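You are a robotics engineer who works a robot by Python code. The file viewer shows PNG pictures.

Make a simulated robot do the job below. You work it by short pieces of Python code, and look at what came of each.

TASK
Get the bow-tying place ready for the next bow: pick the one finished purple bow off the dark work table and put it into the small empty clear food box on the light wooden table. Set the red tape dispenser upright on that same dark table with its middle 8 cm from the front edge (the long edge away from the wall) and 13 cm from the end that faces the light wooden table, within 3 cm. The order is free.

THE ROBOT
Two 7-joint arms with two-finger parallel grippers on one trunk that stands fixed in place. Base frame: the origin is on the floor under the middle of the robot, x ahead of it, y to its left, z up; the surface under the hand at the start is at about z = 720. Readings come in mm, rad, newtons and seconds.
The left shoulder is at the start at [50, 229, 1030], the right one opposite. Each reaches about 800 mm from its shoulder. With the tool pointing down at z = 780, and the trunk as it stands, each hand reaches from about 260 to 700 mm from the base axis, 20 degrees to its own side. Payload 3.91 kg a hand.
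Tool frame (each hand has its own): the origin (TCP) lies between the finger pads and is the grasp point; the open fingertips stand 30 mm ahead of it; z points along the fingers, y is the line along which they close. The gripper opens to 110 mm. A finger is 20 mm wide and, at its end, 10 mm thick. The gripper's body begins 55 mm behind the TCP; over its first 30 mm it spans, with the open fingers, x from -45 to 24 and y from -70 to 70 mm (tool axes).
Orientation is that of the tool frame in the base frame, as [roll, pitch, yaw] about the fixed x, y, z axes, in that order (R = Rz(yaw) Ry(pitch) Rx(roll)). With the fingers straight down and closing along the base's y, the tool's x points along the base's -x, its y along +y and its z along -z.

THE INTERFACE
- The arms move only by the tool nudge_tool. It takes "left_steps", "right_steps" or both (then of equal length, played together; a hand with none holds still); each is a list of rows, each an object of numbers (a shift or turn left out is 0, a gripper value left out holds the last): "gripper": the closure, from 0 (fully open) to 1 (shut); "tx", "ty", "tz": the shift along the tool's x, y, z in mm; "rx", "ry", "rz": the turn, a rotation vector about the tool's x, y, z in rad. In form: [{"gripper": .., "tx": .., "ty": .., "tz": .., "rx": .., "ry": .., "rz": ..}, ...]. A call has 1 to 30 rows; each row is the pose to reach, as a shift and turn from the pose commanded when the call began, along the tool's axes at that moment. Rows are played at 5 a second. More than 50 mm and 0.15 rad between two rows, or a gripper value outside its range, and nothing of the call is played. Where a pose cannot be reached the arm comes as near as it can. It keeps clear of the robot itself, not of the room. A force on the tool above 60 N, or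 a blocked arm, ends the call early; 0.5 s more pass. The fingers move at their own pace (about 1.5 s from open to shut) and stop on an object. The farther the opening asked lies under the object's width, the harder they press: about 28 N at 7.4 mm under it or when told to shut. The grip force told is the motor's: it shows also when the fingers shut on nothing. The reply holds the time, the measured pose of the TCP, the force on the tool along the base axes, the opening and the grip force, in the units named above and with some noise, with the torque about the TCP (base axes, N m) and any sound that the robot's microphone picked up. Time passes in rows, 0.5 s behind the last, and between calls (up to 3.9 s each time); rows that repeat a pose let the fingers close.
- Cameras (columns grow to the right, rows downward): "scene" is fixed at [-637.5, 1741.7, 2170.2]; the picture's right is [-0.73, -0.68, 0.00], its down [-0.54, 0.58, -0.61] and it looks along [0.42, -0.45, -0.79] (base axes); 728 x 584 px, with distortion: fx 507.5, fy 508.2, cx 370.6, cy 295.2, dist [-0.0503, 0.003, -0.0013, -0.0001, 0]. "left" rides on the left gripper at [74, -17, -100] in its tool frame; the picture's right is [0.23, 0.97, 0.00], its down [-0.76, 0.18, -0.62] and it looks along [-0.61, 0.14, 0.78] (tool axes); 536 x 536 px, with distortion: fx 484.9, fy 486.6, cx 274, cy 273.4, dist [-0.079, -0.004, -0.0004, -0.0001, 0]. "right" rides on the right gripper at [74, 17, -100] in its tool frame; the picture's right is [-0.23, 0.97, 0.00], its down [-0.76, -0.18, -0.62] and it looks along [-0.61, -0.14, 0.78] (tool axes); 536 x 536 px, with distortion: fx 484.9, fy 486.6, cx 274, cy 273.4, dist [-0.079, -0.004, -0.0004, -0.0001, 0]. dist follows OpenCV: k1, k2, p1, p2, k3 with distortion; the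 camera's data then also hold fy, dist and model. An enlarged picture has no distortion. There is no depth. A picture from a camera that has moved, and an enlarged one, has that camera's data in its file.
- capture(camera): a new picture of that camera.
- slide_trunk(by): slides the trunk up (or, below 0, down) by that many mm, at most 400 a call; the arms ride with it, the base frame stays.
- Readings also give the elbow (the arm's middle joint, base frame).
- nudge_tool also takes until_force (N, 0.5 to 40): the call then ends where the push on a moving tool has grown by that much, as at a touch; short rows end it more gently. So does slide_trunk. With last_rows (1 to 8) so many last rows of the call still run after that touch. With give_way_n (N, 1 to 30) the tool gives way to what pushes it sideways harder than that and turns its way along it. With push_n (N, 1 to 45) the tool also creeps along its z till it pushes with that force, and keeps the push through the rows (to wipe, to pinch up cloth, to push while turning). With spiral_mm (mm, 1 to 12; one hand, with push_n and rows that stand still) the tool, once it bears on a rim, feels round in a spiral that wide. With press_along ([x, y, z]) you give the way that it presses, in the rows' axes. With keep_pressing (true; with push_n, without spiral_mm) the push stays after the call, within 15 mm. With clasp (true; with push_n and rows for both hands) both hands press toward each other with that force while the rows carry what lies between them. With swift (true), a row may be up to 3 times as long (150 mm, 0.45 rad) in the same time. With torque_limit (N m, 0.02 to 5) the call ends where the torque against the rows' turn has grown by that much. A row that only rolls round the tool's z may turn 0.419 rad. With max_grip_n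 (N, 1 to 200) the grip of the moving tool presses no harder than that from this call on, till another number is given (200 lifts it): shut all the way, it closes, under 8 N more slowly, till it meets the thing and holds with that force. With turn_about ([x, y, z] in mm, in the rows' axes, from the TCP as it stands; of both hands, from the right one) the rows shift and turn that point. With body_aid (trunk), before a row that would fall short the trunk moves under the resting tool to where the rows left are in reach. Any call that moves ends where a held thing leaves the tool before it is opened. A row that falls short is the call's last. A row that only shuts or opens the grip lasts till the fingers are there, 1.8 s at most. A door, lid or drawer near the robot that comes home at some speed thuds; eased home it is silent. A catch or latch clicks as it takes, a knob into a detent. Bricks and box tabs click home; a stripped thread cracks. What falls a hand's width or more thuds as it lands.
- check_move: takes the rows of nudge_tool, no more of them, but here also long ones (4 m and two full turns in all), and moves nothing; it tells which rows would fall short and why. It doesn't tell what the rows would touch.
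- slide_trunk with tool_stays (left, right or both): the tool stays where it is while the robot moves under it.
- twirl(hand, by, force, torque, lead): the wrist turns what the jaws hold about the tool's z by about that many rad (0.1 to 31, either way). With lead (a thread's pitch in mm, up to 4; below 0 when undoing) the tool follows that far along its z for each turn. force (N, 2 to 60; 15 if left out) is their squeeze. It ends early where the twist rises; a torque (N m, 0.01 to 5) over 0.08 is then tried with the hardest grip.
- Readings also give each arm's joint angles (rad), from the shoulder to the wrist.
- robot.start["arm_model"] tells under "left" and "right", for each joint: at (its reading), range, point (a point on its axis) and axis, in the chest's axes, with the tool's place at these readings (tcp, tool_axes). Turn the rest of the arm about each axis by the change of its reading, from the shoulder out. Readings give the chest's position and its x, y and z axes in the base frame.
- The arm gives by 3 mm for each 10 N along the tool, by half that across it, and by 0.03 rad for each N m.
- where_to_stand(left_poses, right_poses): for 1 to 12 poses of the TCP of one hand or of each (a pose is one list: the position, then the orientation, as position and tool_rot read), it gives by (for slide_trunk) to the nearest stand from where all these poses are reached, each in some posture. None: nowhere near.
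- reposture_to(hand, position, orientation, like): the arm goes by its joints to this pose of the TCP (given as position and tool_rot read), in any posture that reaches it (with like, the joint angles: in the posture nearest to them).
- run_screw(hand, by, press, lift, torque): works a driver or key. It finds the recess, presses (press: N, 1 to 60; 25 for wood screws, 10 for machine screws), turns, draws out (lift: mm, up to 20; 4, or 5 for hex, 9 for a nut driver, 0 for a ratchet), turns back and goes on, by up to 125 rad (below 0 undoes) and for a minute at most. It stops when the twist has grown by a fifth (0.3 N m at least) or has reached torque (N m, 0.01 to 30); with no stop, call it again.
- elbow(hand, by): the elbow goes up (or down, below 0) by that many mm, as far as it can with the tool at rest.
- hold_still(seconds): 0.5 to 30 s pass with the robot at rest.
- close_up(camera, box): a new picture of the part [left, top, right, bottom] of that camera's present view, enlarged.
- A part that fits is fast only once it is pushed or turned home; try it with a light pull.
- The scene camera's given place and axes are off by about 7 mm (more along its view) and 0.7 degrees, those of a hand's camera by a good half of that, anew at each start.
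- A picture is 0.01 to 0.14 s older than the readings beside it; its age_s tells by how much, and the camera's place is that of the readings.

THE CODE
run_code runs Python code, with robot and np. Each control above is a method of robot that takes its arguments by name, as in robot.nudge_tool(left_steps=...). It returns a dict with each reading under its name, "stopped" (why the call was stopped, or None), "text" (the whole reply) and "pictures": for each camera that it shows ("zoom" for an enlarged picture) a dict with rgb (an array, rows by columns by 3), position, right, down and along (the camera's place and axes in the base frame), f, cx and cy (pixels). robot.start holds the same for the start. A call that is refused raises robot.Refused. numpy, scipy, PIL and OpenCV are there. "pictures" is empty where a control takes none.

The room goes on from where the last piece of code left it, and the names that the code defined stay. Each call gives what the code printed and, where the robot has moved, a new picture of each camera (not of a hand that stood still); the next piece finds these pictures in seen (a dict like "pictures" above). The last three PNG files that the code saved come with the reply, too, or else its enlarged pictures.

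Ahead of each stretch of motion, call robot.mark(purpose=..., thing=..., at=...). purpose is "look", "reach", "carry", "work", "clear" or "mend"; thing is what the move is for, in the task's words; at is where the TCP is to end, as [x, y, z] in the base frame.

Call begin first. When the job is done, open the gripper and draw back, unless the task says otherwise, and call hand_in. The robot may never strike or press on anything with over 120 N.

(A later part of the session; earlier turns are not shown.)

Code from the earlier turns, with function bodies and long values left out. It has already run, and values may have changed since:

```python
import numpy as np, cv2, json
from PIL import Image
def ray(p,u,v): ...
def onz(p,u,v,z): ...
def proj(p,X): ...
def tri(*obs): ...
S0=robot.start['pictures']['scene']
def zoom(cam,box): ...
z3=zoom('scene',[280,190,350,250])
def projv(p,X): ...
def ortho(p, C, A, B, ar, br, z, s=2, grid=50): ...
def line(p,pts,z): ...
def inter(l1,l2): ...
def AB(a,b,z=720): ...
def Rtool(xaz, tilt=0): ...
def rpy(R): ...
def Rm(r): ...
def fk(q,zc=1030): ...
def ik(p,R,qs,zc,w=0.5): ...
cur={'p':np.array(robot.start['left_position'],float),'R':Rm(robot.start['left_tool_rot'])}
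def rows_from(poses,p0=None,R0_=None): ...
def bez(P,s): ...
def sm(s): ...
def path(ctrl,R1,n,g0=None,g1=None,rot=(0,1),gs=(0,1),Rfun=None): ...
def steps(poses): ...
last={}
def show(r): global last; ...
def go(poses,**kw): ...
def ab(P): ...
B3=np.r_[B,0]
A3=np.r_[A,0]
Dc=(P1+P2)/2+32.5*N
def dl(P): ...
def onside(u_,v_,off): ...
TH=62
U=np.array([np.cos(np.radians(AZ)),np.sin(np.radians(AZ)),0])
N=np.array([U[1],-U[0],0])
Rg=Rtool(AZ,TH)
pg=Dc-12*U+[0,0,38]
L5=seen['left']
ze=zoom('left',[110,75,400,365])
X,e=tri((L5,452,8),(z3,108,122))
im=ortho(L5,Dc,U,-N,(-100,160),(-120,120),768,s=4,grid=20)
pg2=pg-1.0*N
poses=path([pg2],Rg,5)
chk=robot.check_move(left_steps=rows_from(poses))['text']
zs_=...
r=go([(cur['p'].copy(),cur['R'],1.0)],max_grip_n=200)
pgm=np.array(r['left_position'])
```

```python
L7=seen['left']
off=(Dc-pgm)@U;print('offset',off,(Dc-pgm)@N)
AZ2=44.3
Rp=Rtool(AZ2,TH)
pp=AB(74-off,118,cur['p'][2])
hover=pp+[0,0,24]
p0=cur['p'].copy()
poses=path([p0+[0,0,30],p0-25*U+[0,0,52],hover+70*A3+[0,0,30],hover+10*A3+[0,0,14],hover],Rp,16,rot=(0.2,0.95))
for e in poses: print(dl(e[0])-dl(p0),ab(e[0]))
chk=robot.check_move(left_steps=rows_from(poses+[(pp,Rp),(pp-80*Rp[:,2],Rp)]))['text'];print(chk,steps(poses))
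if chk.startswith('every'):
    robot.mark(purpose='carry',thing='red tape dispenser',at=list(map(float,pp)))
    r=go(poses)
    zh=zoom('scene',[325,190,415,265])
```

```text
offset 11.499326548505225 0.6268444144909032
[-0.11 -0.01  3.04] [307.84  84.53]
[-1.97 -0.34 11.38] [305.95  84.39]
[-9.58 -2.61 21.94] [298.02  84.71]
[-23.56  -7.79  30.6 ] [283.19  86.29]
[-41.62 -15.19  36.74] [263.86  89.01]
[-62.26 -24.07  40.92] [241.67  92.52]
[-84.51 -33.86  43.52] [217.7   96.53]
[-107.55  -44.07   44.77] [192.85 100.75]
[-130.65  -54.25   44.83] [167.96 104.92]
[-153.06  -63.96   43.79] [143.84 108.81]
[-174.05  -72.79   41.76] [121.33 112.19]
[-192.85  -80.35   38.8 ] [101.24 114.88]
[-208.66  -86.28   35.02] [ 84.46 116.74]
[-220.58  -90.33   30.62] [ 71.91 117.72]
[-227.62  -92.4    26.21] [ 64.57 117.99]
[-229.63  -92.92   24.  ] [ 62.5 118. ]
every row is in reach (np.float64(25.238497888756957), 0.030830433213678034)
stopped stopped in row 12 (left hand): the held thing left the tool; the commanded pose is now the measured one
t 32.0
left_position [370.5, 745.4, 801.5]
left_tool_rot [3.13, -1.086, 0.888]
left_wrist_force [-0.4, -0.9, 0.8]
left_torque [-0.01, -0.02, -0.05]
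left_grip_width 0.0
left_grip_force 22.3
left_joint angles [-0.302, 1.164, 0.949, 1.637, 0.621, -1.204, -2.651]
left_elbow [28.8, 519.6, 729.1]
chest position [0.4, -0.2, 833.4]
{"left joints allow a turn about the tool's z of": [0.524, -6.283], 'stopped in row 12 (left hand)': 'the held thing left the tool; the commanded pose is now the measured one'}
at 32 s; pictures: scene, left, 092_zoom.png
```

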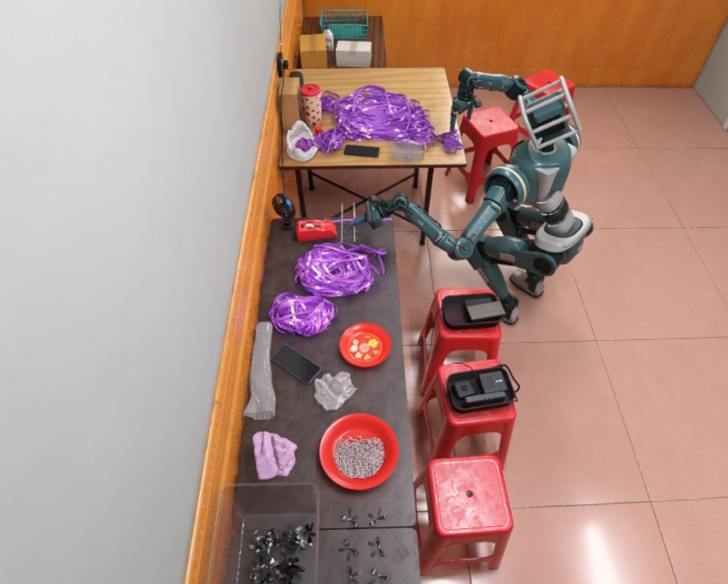

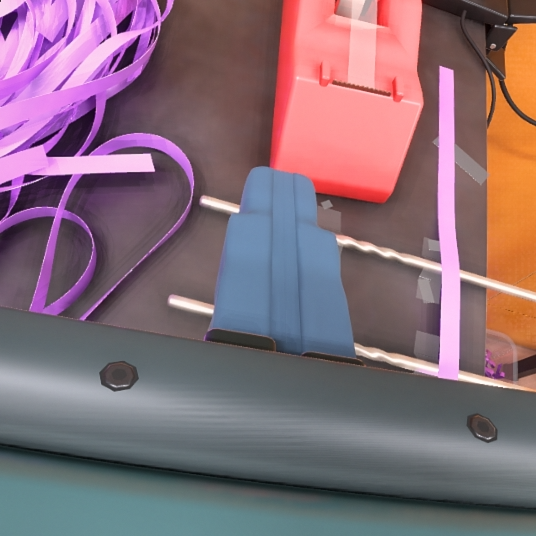

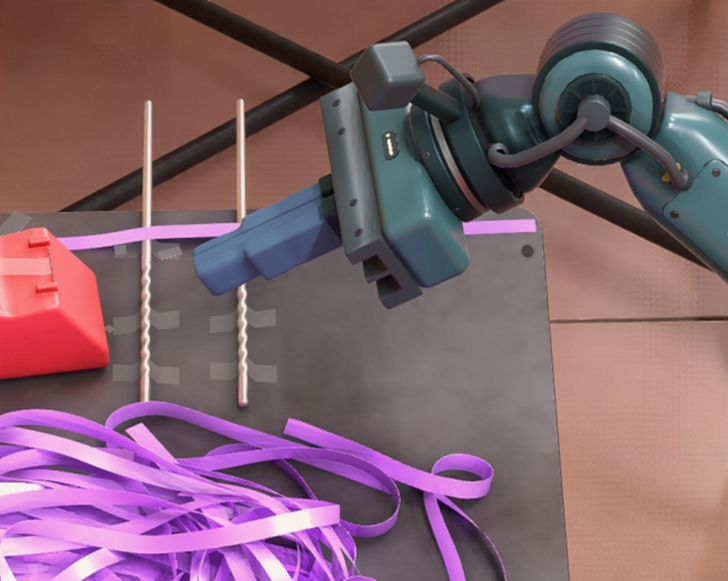

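```python
print(last['text'])
L8=seen['left']
zg=zoom('left',[245,0,455,210])
zi=zoom('scene',[280,190,350,250])
zj=zoom('scene',[268,180,358,255])
```

```text
t: 32.0
left_position: [370.5, 745.4, 801.5]
left_tool_rot: [3.13, -1.086, 0.888]
left_wrist_force: [-0.4, -0.9, 0.8]
left_torque: [-0.01, -0.02, -0.05]
left_grip_width: 0.0
left_grip_force: 22.3
left_joint angles: [-0.302, 1.164, 0.949, 1.637, 0.621, -1.204, -2.651]
left_elbow: [28.8, 519.6, 729.1]
right_position: [413.8, 43.5, 905.4]
right_tool_rot: [3.141, 0.002, -3.14]
right_wrist_force: [-0.8, -0.7, 1.0]
right_torque: [-0.02, -0.02, 0.03]
right_grip_width: 110.0
right_grip_force: 0.0
right_joint angles: [2.039, 0.033, -1.339, 1.216, -1.189, 1.943, -1.829]
right_elbow: [324.8, -215.9, 976.1]
left joints allow a turn about the tool's z of: [0.524, -6.283]
trunk travel left (down, up): [-54.0, 449.0]
chest position: [0.4, -0.2, 833.4]
chest axes: [[1.0, 0.0001, 0.0001], [-0.0001, 1.0, -0.0001], [-0.0001, 0.0001, 1.0]]
stopped in row 12 (left hand): the held thing left the tool; the commanded pose is now the measured one
at 32 s; pictures: 094_zoom.png, 095_zoom.png, 096_zoom.png
```

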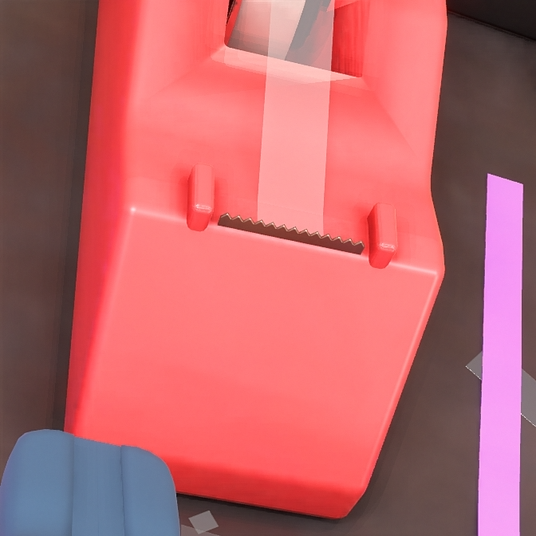

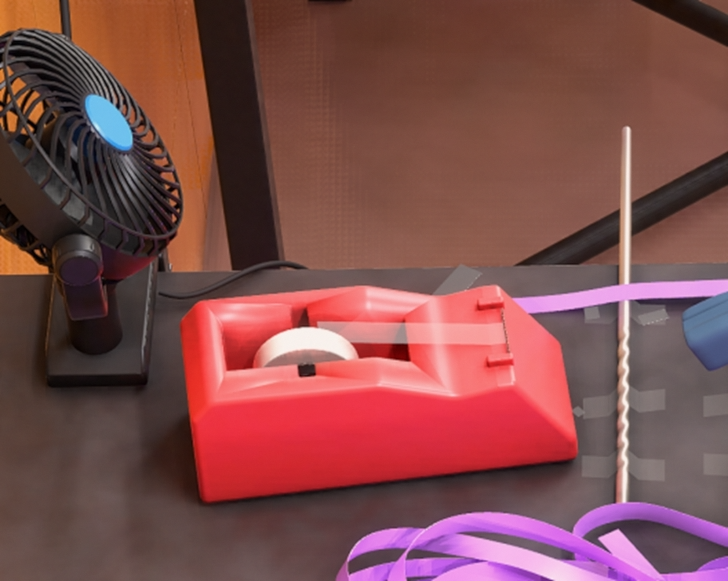

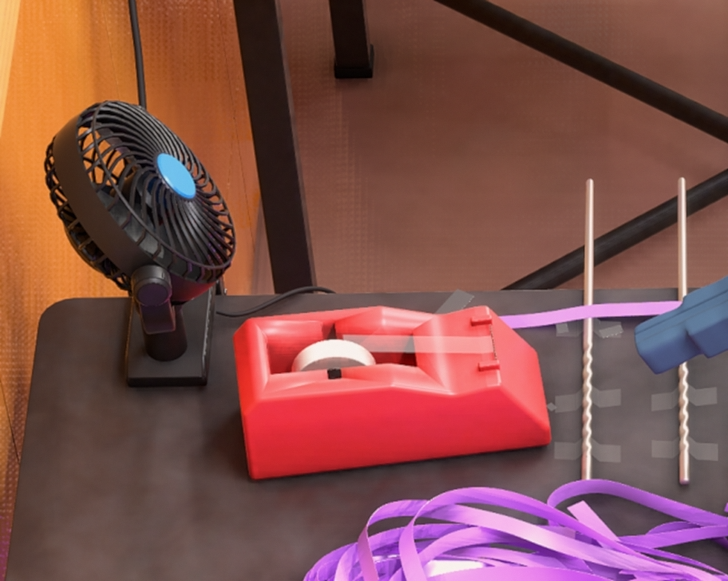

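```python
Dc0,U0,N0=Dc.copy(),U.copy(),N.copy()
P1=onz(zi,200,503,720);P2=onz(zi,579,459,720)
U=(P1-P2);Ld=np.linalg.norm(U);U/=Ld;N=np.array([U[1],-U[0],0])
print(Ld,np.degrees(np.arctan2(U[1],U[0])),ab(P1),ab(P2))
Dc=(P1+P2)/2+31.5*N;print(Dc,ab(Dc))
for n,(a_,b_) in dict(towerNear=((133,209),(514,385)),towerFar=((441,272),(500,285)),tabNear=((201,208),(511,359)),tabFar=((386,246),(501,303)),wellNear=((224,46),(412,361)),wellFar=((364,79),(404,321)),noseFar=((362,492),(561,343))).items():
    X,e=tri((zg,*a_),(zi,*b_));print(n,dl(X),e)
print('bottom outline from the hand camera',[dl(onz(zg,u_,v_,720)) for u_,v_ in ((98,2),(80,240),(64,425),(178,494),(335,518),(352,508))])
print('at 735',[dl(onz(zg,u_,v_,735)) for u_,v_ in ((98,2),(80,240),(64,425),(362,492))])
print('camera',dl(L8['position']))
X,e=tri((L8,153,163),(zh,135,428));print('ribbon end in pile',ab(X),X[2],e)
X,e=tri((L8,203,201),(zh,146,403));print('rod1 end',ab(X),X[2],e)
X,e=tri((L8,171,300),(zh,244,404));print('rod2 end',ab(X),X[2],e)
print('end edge',[ab(onz(L8,u_,v_,720)) for u_,v_ in ((487,150),(486,250),(485,370))])
```

```text
155.04423630748144 52.27713520040983 [378.99 136.25] [225.47 114.54]
[492.74 846.48 720.  ] [306.64  94.21]
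towerNear [-52.56 -27.04  45.3 ] [2.7, 2.7]
towerFar [-53.79  27.77  48.19] [2.4, 2.4]
tabNear [-52.98 -16.21  49.21] [2.6, 2.6]
tabFar [-52.76  16.43  49.64] [2.8, 2.8]
wellNear [-13.83 -13.08  50.66] [2.1, 2.1]
wellFar [-12.81  13.33  49.27] [3.2, 3.2]
noseFar [-76.21  28.84  11.2 ] [3.0, 3.0]
bottom outline from the hand camera [array([ 62.75, -28.04,  -0.  ]), array([-13.6 , -27.05,  -0.  ]), array([-62.63, -26.82,  -0.  ]), array([-74.01,  -2.58,  -0.  ]), array([-72.9 ,  30.88,  -0.  ]), array([-69.71,  34.68,  -0.  ])]
at 735 [array([ 41.83, -30.13,  15.  ]), array([-28.61, -29.21,  15.  ]), array([-73.83, -29.  ,  15.  ]), array([-76.29,  29.88,  15.  ])]
camera [-206.93  -54.92  193.3 ]
ribbon end in pile [213.51 163.36] 728.7166400393813 [2.7, 2.7]
rod1 end [208.29 137.9 ] 719.4941153357934 [2.1, 2.1]
rod2 end [159.02 137.72] 717.0281049176141 [2.3, 2.3]
end edge [array([297.59,  -6.15]), array([230.93,  -6.22]), array([167.65,  -7.44])]
at 32 s; pictures: none, as the robot has not moved
```

```python
AZ=52.3;TH=60
Rg=Rtool(AZ,TH);pg=Dc-9*U+0.0*N+[0,0,33]
print(pg,np.linalg.norm(pg-190*Rg[:,2]-[50,229,833]))
for nm,(uu,hh) in dict(tower=(-55,51),nose=(-78,12)).items():
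    P=Dc+uu*U+[0,0,hh];print(nm,Rg.T@(P-pg))
p0=cur['p'].copy()
poses=path([pg-125*U+[0,0,52],pg-85*Rg[:,2]+[0,0,6],pg-50*Rg[:,2],pg],Rg,14,1.0,0.22,gs=(0,0.1),rot=(0,0.5))
for e in poses: print(dl(e[0]),dl(e[0]+30*e[1][:,2]),round(e[2],2))
chk=robot.check_move(left_steps=rows_from(poses))['text'];print(chk,steps(poses))
```

```text
[487.24 839.36 753.  ] 586.594267274394
tower [ -7.41  -0.02 -48.84]
nose [-52.69  -0.03 -49.26]
[-153.45  -32.8    81.7 ] [-126.95  -31.86   67.66] 0.44
[-149.32  -27.4    82.16] [-122.89  -26.61   67.98] 0.22
[-141.68  -20.27   82.5 ] [-115.36  -19.67   68.12] 0.22
[-130.31  -13.24   82.12] [-104.1   -12.86   67.52] 0.22
[-115.89   -7.64   80.41] [-89.8   -7.45  65.61] 0.22
[-99.64  -3.85  76.98] [-73.63  -3.8   62.03] 0.22
[-82.81  -1.65  71.74] [-56.83  -1.66  56.74] 0.22
[-66.39  -0.58  65.01] [-40.41  -0.59  50.01] 0.22
[-51.13  -0.15  57.43] [-25.15  -0.16  42.43] 0.22
[-37.53  -0.02  49.83] [-11.55  -0.03  34.83] 0.22
[-25.99   0.    43.03] [-0.01 -0.01 28.03] 0.22
[-16.99   0.    37.68] [ 8.99 -0.01 22.68] 0.22
[-11.11   0.    34.22] [14.87 -0.01 19.22] 0.22
[-9. -0. 33.] [16.98 -0.01 18.  ] 0.22
every row is in reach (np.float64(17.772213158254335), 0.011178927321110928)
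at 32 s; pictures: scene
```

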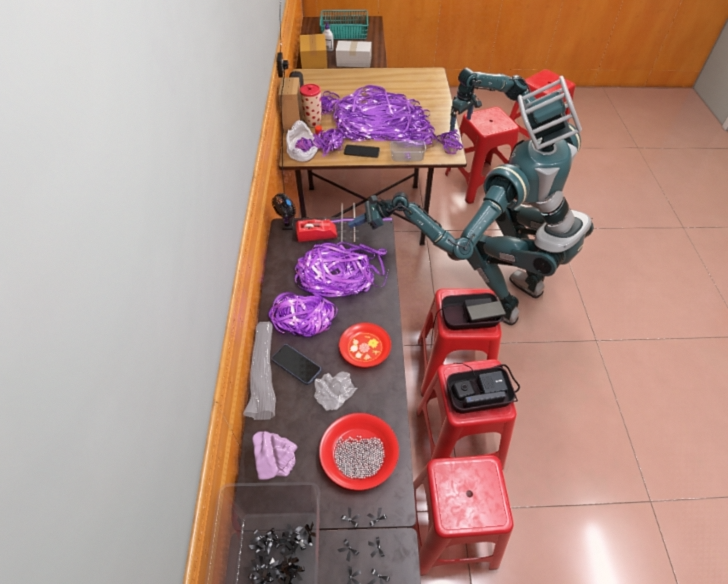

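```python
poses=path([pg-125*U+[0,0,52],pg-85*Rg[:,2]+[0,0,6],pg-50*Rg[:,2],pg],Rg,18,0.22,0.22,rot=(0,0.5))
robot.mark(purpose='mend',thing='red tape dispenser',at=list(map(float,pg)))
r=go(poses)
zs_=zoom('scene',[280,185,380,265])
```

```text
stopped None
t 35.8
left_position [488.3, 839.3, 753.2]
left_tool_rot [-3.139, -1.05, 0.917]
left_wrist_force [-0.9, 0.1, -0.2]
left_torque [-0.01, 0.0, 0.0]
left_grip_width 85.3
left_grip_force 0.1
left_joint angles [-0.99, 1.944, 0.499, 0.698, 1.539, -0.435, -2.485]
left_elbow [165.2, 512.2, 887.1]
chest position [0.5, -0.2, 833.4]
{"left joints allow a turn about the tool's z of": [0.524, -5.411]}
at 36 s; pictures: scene, left, 100_zoom.png
```

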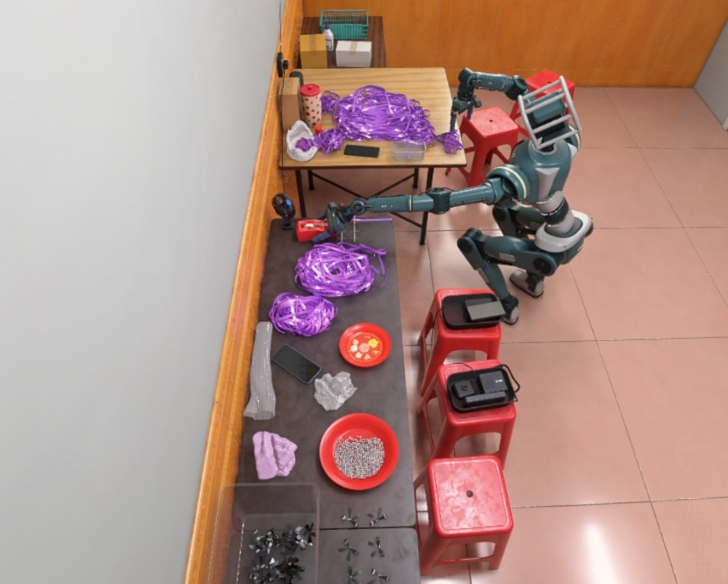

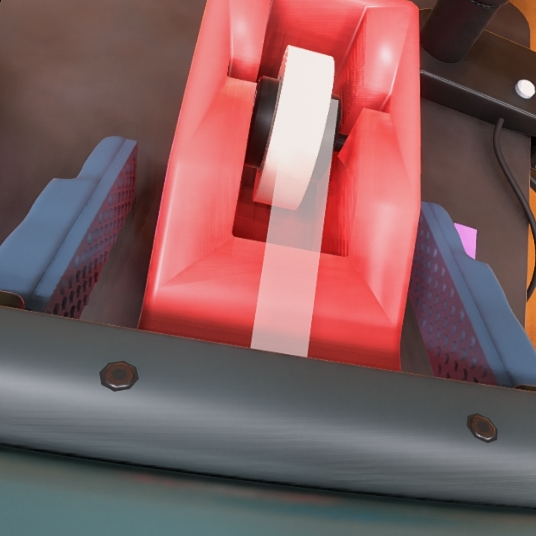

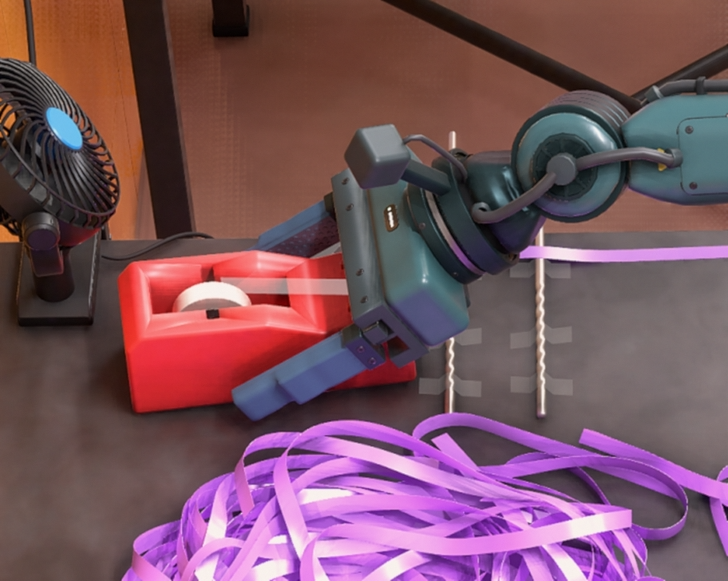

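```python
L9=seen['left']
robot.mark(purpose='mend',thing='red tape dispenser',at=list(map(float,cur['p']+[0,0,8])))
r=go([(cur['p'].copy(),cur['R'],1.0)])
L10=robot.capture(camera='left')['pictures']['left']
pgm=np.array(r['left_position']);Rgm=Rm(r['left_tool_rot'])
p0=cur['p'].copy()
r=go([(p0+[0,0,h],cur['R']) for h in (1,3,5,7,8,8,8)])
zs2=zoom('scene',[280,185,380,265])
```

```text
stopped None
t 37.0
left_position [488.3, 839.3, 753.4]
left_tool_rot [-3.139, -1.05, 0.917]
left_wrist_force [0.1, -0.5, 0.9]
left_torque [0.02, -0.06, 0.01]
left_grip_width 59.9
left_grip_force 28.1
left_joint angles [-0.99, 1.946, 0.497, 0.698, 1.538, -0.435, -2.482]
left_elbow [165.2, 512.2, 887.1]
chest position [0.5, -0.2, 833.4]
{'left_mean force': [-0.08, 0.04, -0.03], 'right_mean force': [0.05, 0.01, 0.06], "left joints allow a turn about the tool's z of": [0.524, -5.411]}
stopped None
t 38.7
left_position [488.2, 840.3, 760.1]
left_tool_rot [-3.139, -1.05, 0.917]
left_wrist_force [-0.3, -0.5, -4.1]
left_torque [-0.05, 0.07, -0.01]
left_grip_width 59.9
left_grip_force 28.2
left_joint angles [-0.972, 1.946, 0.504, 0.695, 1.545, -0.452, -2.506]
left_elbow [162.1, 515.2, 887.4]
chest position [0.6, 0.1, 833.4]
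{'left_mean force': [0.13, 0.25, -3.72], 'right_mean force': [-0.13, 0.19, -0.19], "left joints allow a turn about the tool's z of": [0.349, -5.585]}
at 39 s; pictures: scene, left, 105_zoom.png
```

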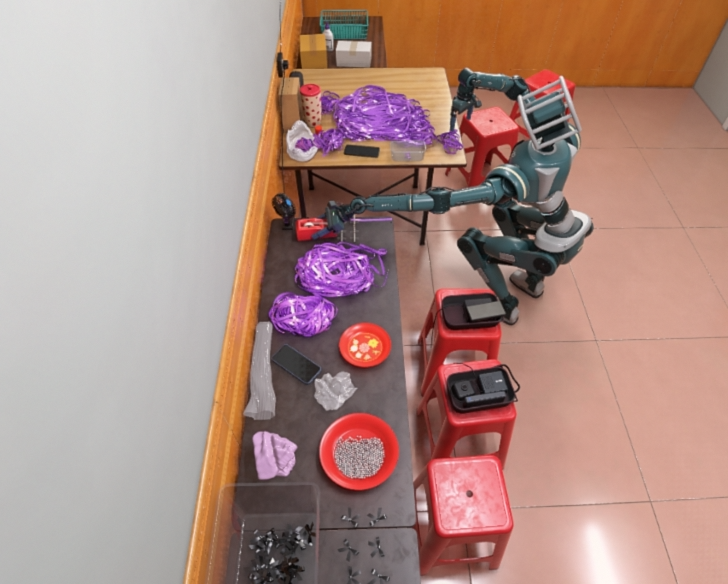

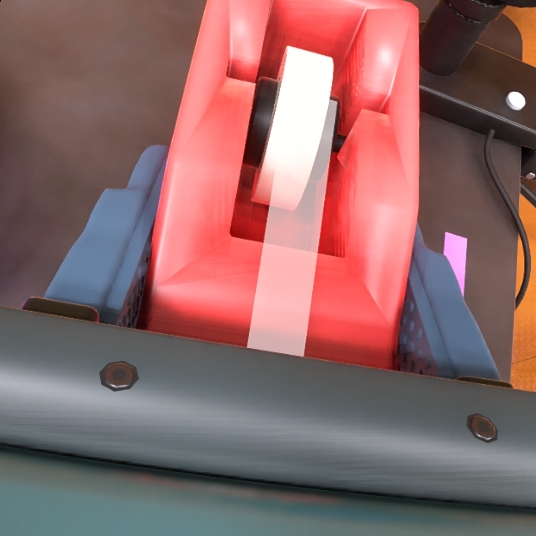

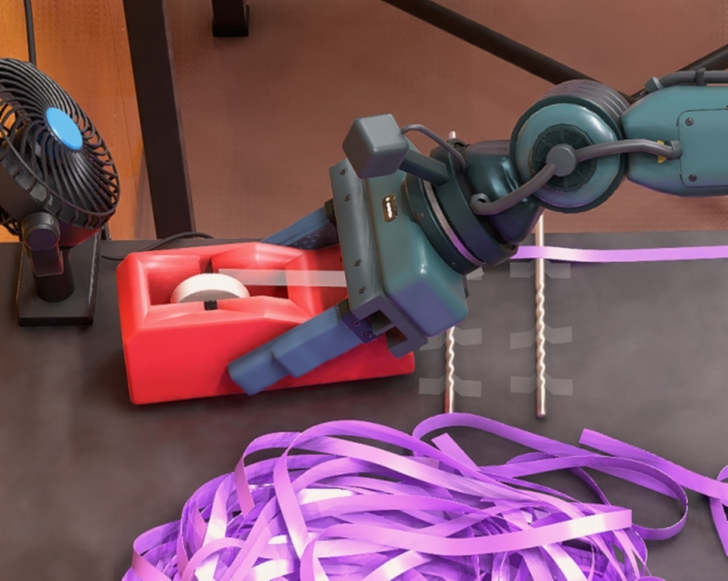

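```python
L11=seen['left']
off=(Dc-pgm)@U;print('offset',off,(Dc-pgm)@N)
Rp=Rtool(44.3,TH)
pp=AB(74-off,118,753)
hover=pp+[0,0,18]
p0=cur['p'].copy()
poses=path([p0-18*A3+[0,0,12],p0-70*A3+[0,0,24],hover+70*A3-18*B3+[0,0,12],hover+12*A3-3*B3+[0,0,6],hover],Rp,22,rot=(0.1,0.8))
for e in poses[::2]: print(ab(e[0]),e[0][2]-753)
chk=robot.check_move(left_steps=rows_from(poses+[(pp,Rp),(pp-80*Rp[:,2],Rp)]))['text'];print(chk,steps(poses))
if chk.startswith('every'):
    robot.mark(purpose='carry',thing='red tape dispenser',at=list(map(float,pp)))
    r=go(poses)
    zh2=zoom('scene',[330,195,410,260])
```

```text
offset 8.395218844592176 -0.8751694565157152
[296.52  92.95] 8.764821207995283
[286.94  93.  ] 13.272594417931373
[268.55  93.38] 18.56083603305899
[243.37  94.46] 22.866987215049562
[213.72  96.41] 25.707702631239613
[181.88  99.26] 27.041255093695327
[150.1  102.92] 27.001562237251164
[120.58 107.13] 25.808787171941617
[ 95.46 111.47] 23.735803318316698
[ 76.88 115.3 ] 21.114480351012617
[ 66.88 117.68] 18.556855158119447
every row is in reach (np.float64(16.12947710216302), 0.013544152282453861)
stopped None
t 43.4
left_position [303.6, 695.4, 770.2]
left_tool_rot [-3.13, -1.043, 0.767]
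left_wrist_force [0.1, -0.1, -3.7]
left_torque [-0.06, -0.01, 0.0]
left_grip_width 59.9
left_grip_force 27.4
left_joint angles [-0.445, 0.904, 1.204, 1.937, 0.719, -1.325, -2.829]
left_elbow [-17.9, 486.1, 671.2]
chest position [0.6, 0.0, 833.4]
{"left joints allow a turn about the tool's z of": [0.524, -6.283]}
at 43 s; pictures: scene, left, 109_zoom.png
```

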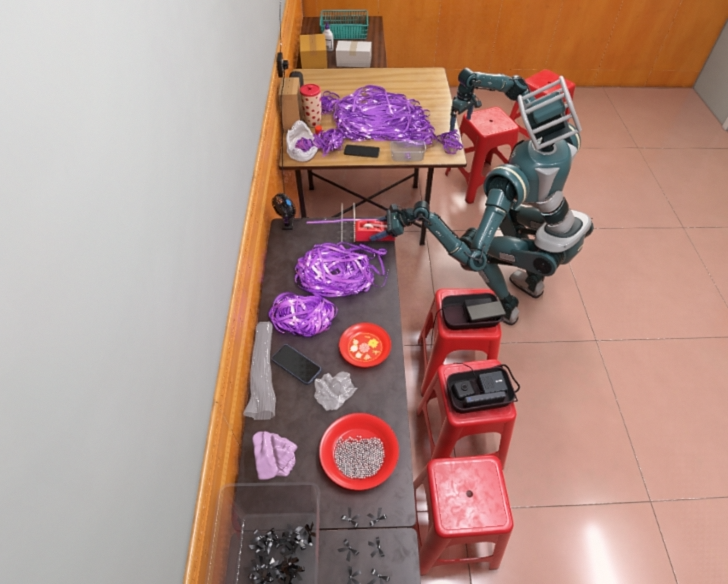

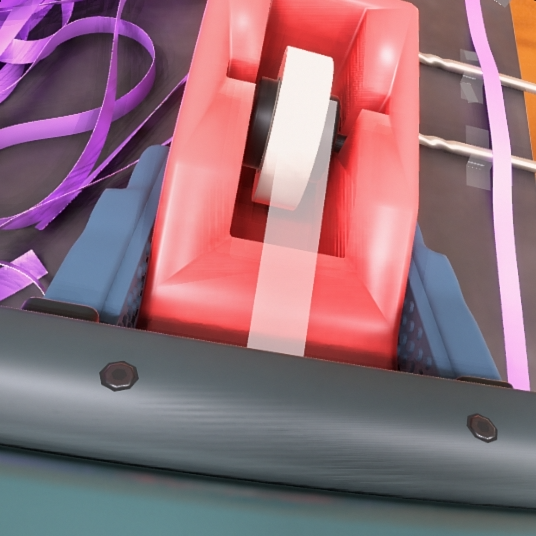

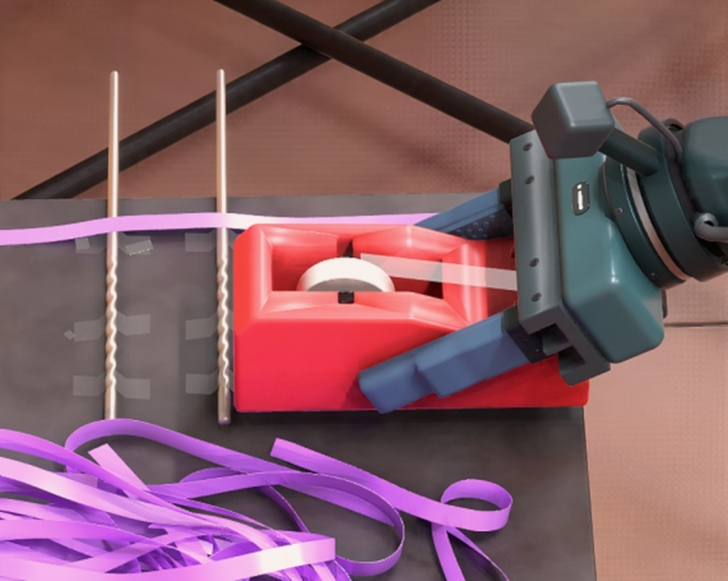

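```python
L12=seen['left']
zb_=720+last['left_position'][2]-753.4
q1=ab(onz(zh2,235,412,zb_));q2=ab(onz(zh2,589,405,zb_));print(q1,q2,(q1+q2)/2-[0,31.5])
print('rod',ab(onz(zh2,230,400,722.5)),ab(onz(zh2,224,424,722)))
print('ribbon end',[ab(onz(zh2,277,438,z_)) for z_ in (721,725,730)],[ab(onz(zh2,340,460,z_)) for z_ in (721,730)])
X,e=tri((L12,31,250),(zh2,440,490));print(ab(X),X[2],e)
print('end edge by hand cam',[ab(onz(L12,u_,v_,720)) for u_,v_ in ((510,3),(535,150))])
print('rod2 by hand cam',ab(onz(L12,440,144,722.5)),'tcp',ab(last['left_position']))
for u_,v_ in ((186,75),(168,100),(165,135),(100,178)):
    print([ab(onz(L12,u_,v_,z_)) for z_ in (721,730)])
zz=zoom('left',[0,40,240,320])
```

```text
[152.12 152.41] [ -2.04 151.28] [ 75.04 120.35]
rod [154.62 131.41] [157.28 145.39]
ribbon end [array([134.11, 153.31]), array([134.08, 157.1 ]), array([134.03, 161.83])] [array([106.76, 166.99]), array([106.84, 175.42])]
[ 67.77 192.52] 730.6426194355934 [4.0, 4.0]
end edge by hand cam [array([275.06,  -6.86]), array([171.46,  -9.51])]
rod2 by hand cam [158.24  43.11] tcp [ 65.72 117.89]
[array([164.66, 158.22]), array([156.54, 156.91])]
[array([149.74, 162.76]), array([142.44, 161.2 ])]
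[array([132.57, 160.37]), array([126.22, 158.94])]
[array([108.  , 179.66]), array([103.  , 177.17])]
at 43 s; pictures: 111_zoom.png
```

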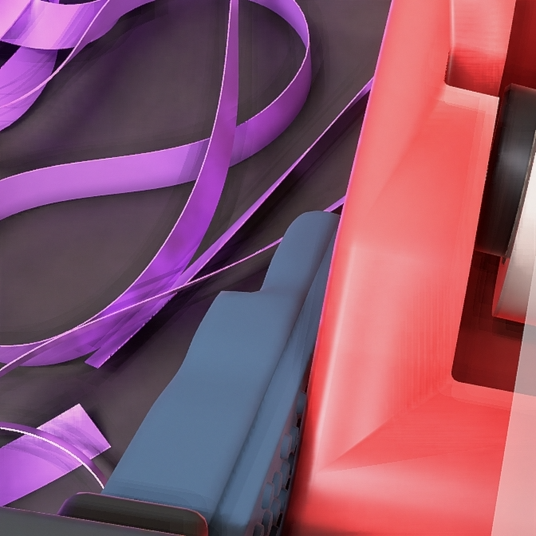

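```python
pp=AB(73.2-off,118.5,753)
robot.mark(purpose='carry',thing='red tape dispenser',at=list(map(float,pp)))
p0=cur['p'].copy()
poses=[]
for h,f in ((15,0.4),(10.5,0.8),(6.5,1),(4,1),(2.2,1),(1,1),(0,1),(-1,1),(-2,1),(-3,1)):
    P=p0+(pp-p0)*f;P[2]=753+h;poses.append((P,Rp))
r=go(poses,until_force=3.5)
zh3=zoom('scene',[330,195,410,260])
```

```text
stopped stopped in row 9 (left hand): the force on the tool changed by as much as was asked; the commanded pose now lies on the row's line, as far along as the tool got
t 45.7
left_position [303.3, 696.9, 753.8]
left_tool_rot [-3.138, -1.052, 0.772]
left_wrist_force [-0.5, -0.8, -2.8]
left_torque [0.05, -0.06, -0.02]
left_grip_width 59.9
left_grip_force 28.2
left_joint angles [-0.52, 0.878, 1.203, 1.946, 0.721, -1.246, -2.798]
left_elbow [-35.0, 476.5, 669.6]
chest position [0.5, -0.1, 832.9]
{"left joints allow a turn about the tool's z of": [0.524, -6.283], 'stopped in row 9 (left hand)': "the force on the tool changed by as much as was asked; the commanded pose now lies on the row's line, as far along as the tool got"}
at 46 s; pictures: scene, left, 113_zoom.png
```

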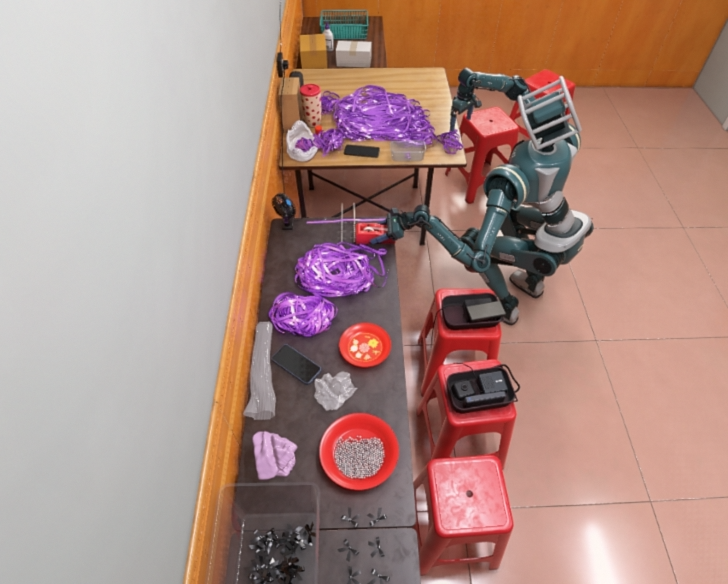

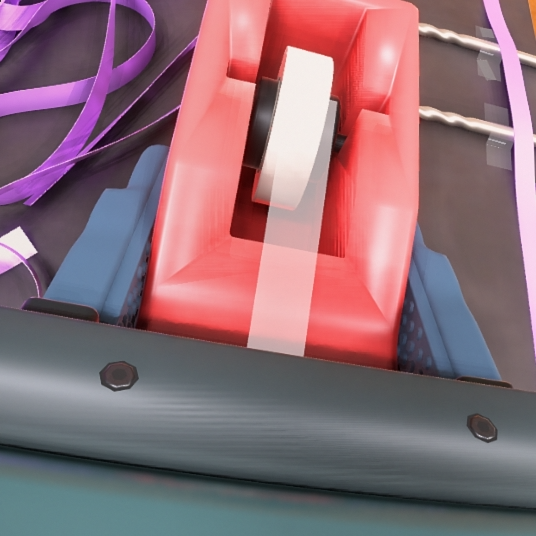

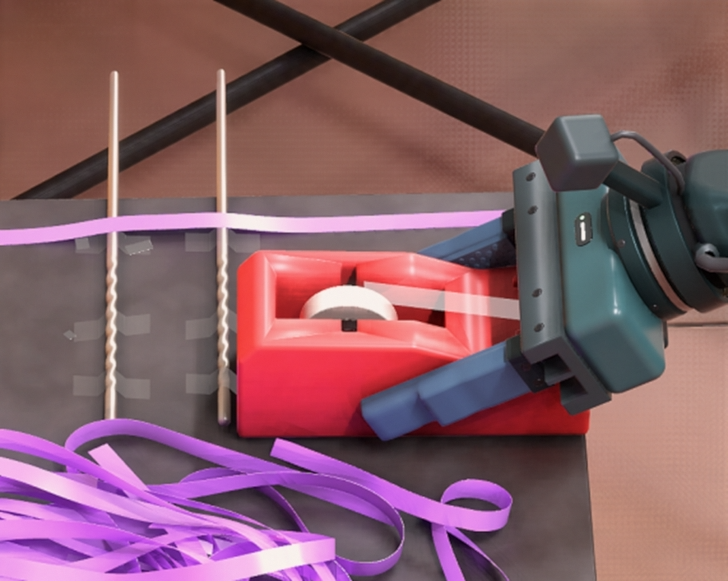

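```python
p0=cur['p'].copy();Rc=cur['R'].copy()
end=p0-70*A3+[0,0,135]
ret=path([p0-25*A3+[0,0,45],end],Rc,10,0.31,0.0,gs=(0.55,0.9))
chk=robot.check_move(left_steps=rows_from(ret))['text'];print(chk,steps(ret))
if chk.startswith('every'):
    robot.mark(purpose='clear',thing='red tape dispenser',at=list(map(float,end)))
    r=go([(p0,Rc,0.31)])
    if r['left_grip_width']>72:
        r=go(ret)
    zh4=zoom('scene',[330,195,410,260])
    zh5=zoom('scene',[380,125,440,175])
```

```text
every row is in reach (np.float64(22.507711169236526), 3.2576998423211333e-17)
stopped None
t 46.5
left_position [303.1, 696.9, 754.5]
left_tool_rot [-3.135, -1.046, 0.77]
left_wrist_force [-0.1, -0.3, 0.0]
left_torque [0.0, 0.04, 0.01]
left_grip_width 76.0
left_grip_force 0.1
left_joint angles [-0.52, 0.881, 1.206, 1.939, 0.728, -1.25, -2.801]
left_elbow [-34.2, 477.9, 671.9]
chest position [0.5, -0.2, 833.0]
{'left_mean force': [-0.25, -0.17, -1.11], 'right_mean force': [0.07, -0.09, 0.3], "left joints allow a turn about the tool's z of": [0.524, -6.283]}
stopped None
t 49.0
left_position [254.0, 648.1, 890.5]
left_tool_rot [-3.137, -1.046, 0.77]
left_wrist_force [0.1, 0.1, 0.1]
left_torque [-0.01, 0.0, -0.01]
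left_grip_width 110.1
left_grip_force 0.0
left_joint angles [-0.492, 1.089, 1.555, 2.053, 0.906, -1.707, -2.796]
left_elbow [-7.4, 515.1, 721.1]
chest position [0.5, -0.2, 832.9]
{"left joints allow a turn about the tool's z of": [0.175, -6.109]}
at 49 s; pictures: scene, left, 118_zoom.png, 119_zoom.png
```

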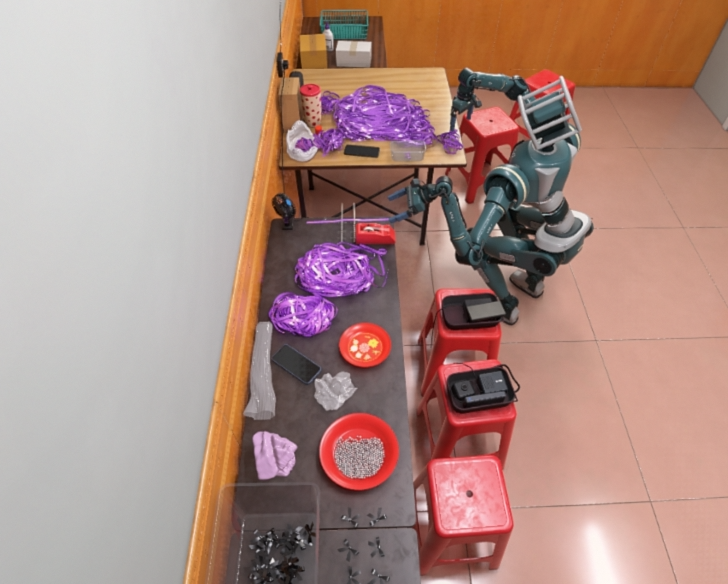

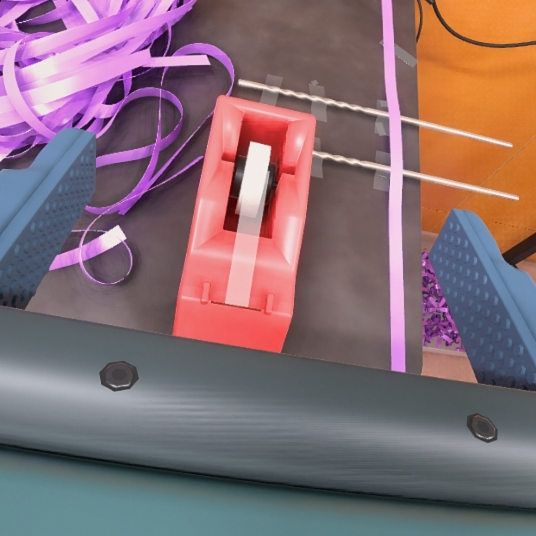

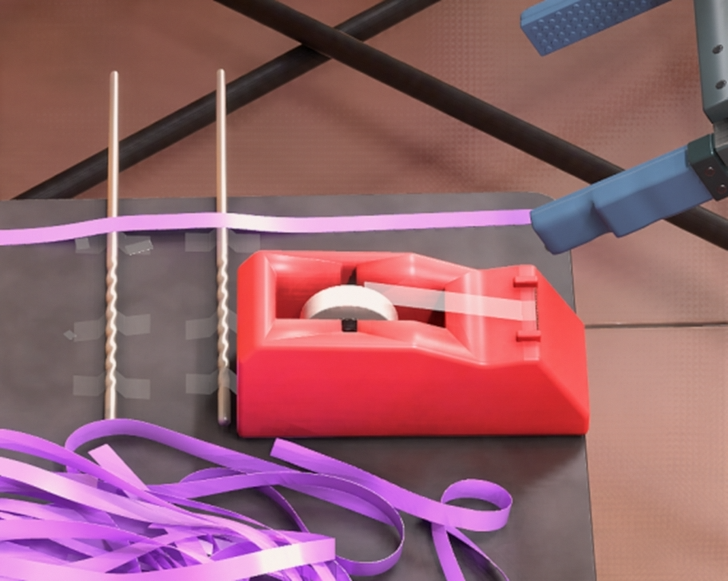

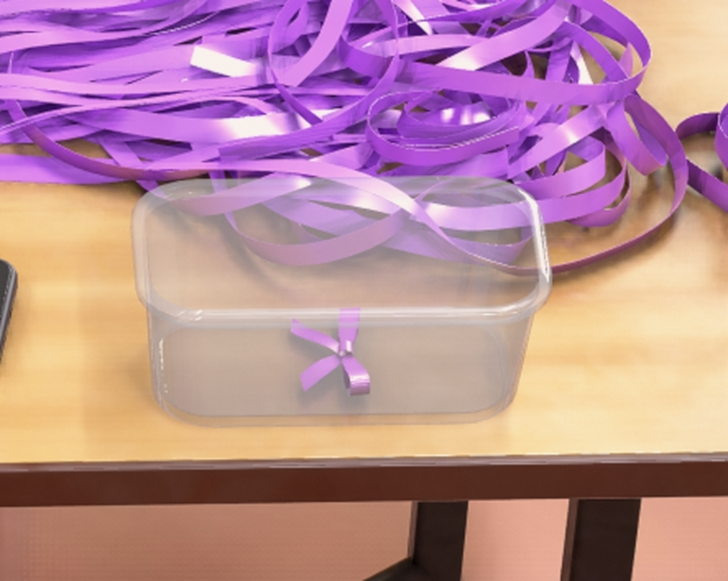

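```python
q1=ab(onz(zh4,237,437,720));q2=ab(onz(zh4,589,434,720));print('scene: near corners',q1,q2,'middle',(q1+q2)/2-[0,31.5])
L13=seen['left']
e=[ab(onz(L13,u_,v_,720)) for u_,v_ in ((416,70),(421,200),(421,350))];print('end edge',e)
t=[ab(onz(L13,u_,v_,z_)) for u_,v_,z_ in ((219,96,776),(315,116,776),(179,295,767),(294,314,767))];print('top corners',t,'from the end',np.mean([x[1] for x in t])-np.mean([x[1] for x in e[1:]]))
S1=robot.capture(camera='scene')['pictures']['scene']
d=np.abs(cv2.GaussianBlur(S1['rgb'],(3,3),0).astype(int)-cv2.GaussianBlur(S0['rgb'],(3,3),0).astype(int)).max(2)
Image.fromarray(np.clip(d*3,0,255).astype(np.uint8)).save('diff.png')
zr=zoom('left',[170,85,340,345]);Image.fromarray(zr['rgb']).save('roll.png')
```

```text
scene: near corners [151.64 151.42] [ -2.62 152.69] middle [ 74.51 120.56]
end edge [array([269.39,  -6.99]), array([142.39,  -9.68]), array([30.22, -9.55])]
top corners [array([145.22, 145.86]), array([146.59,  87.57]), array([ 24.16, 145.99]), array([24.62, 86.2 ])] from the end 126.01893816912266
at 49 s; pictures: diff.png, roll.png
```

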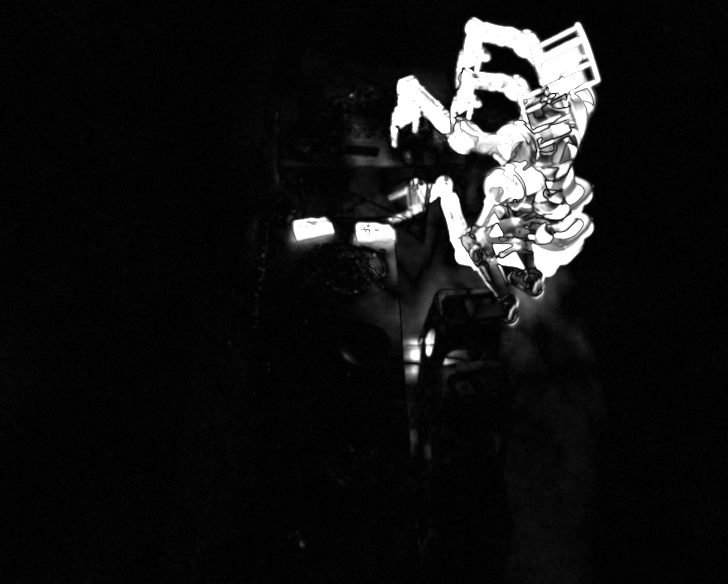

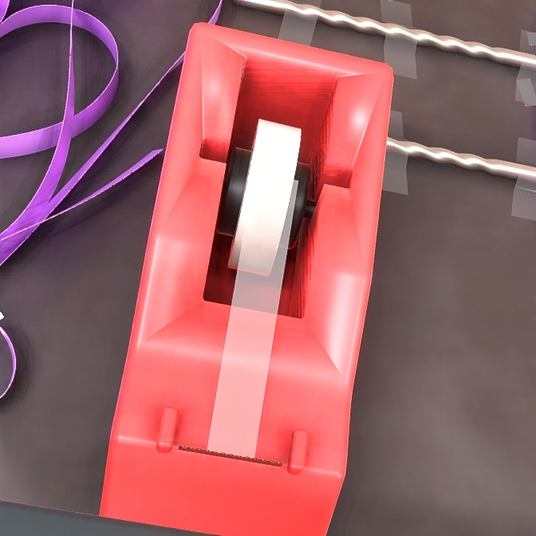

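Request:
hand_in()

```text
Handed in.
```

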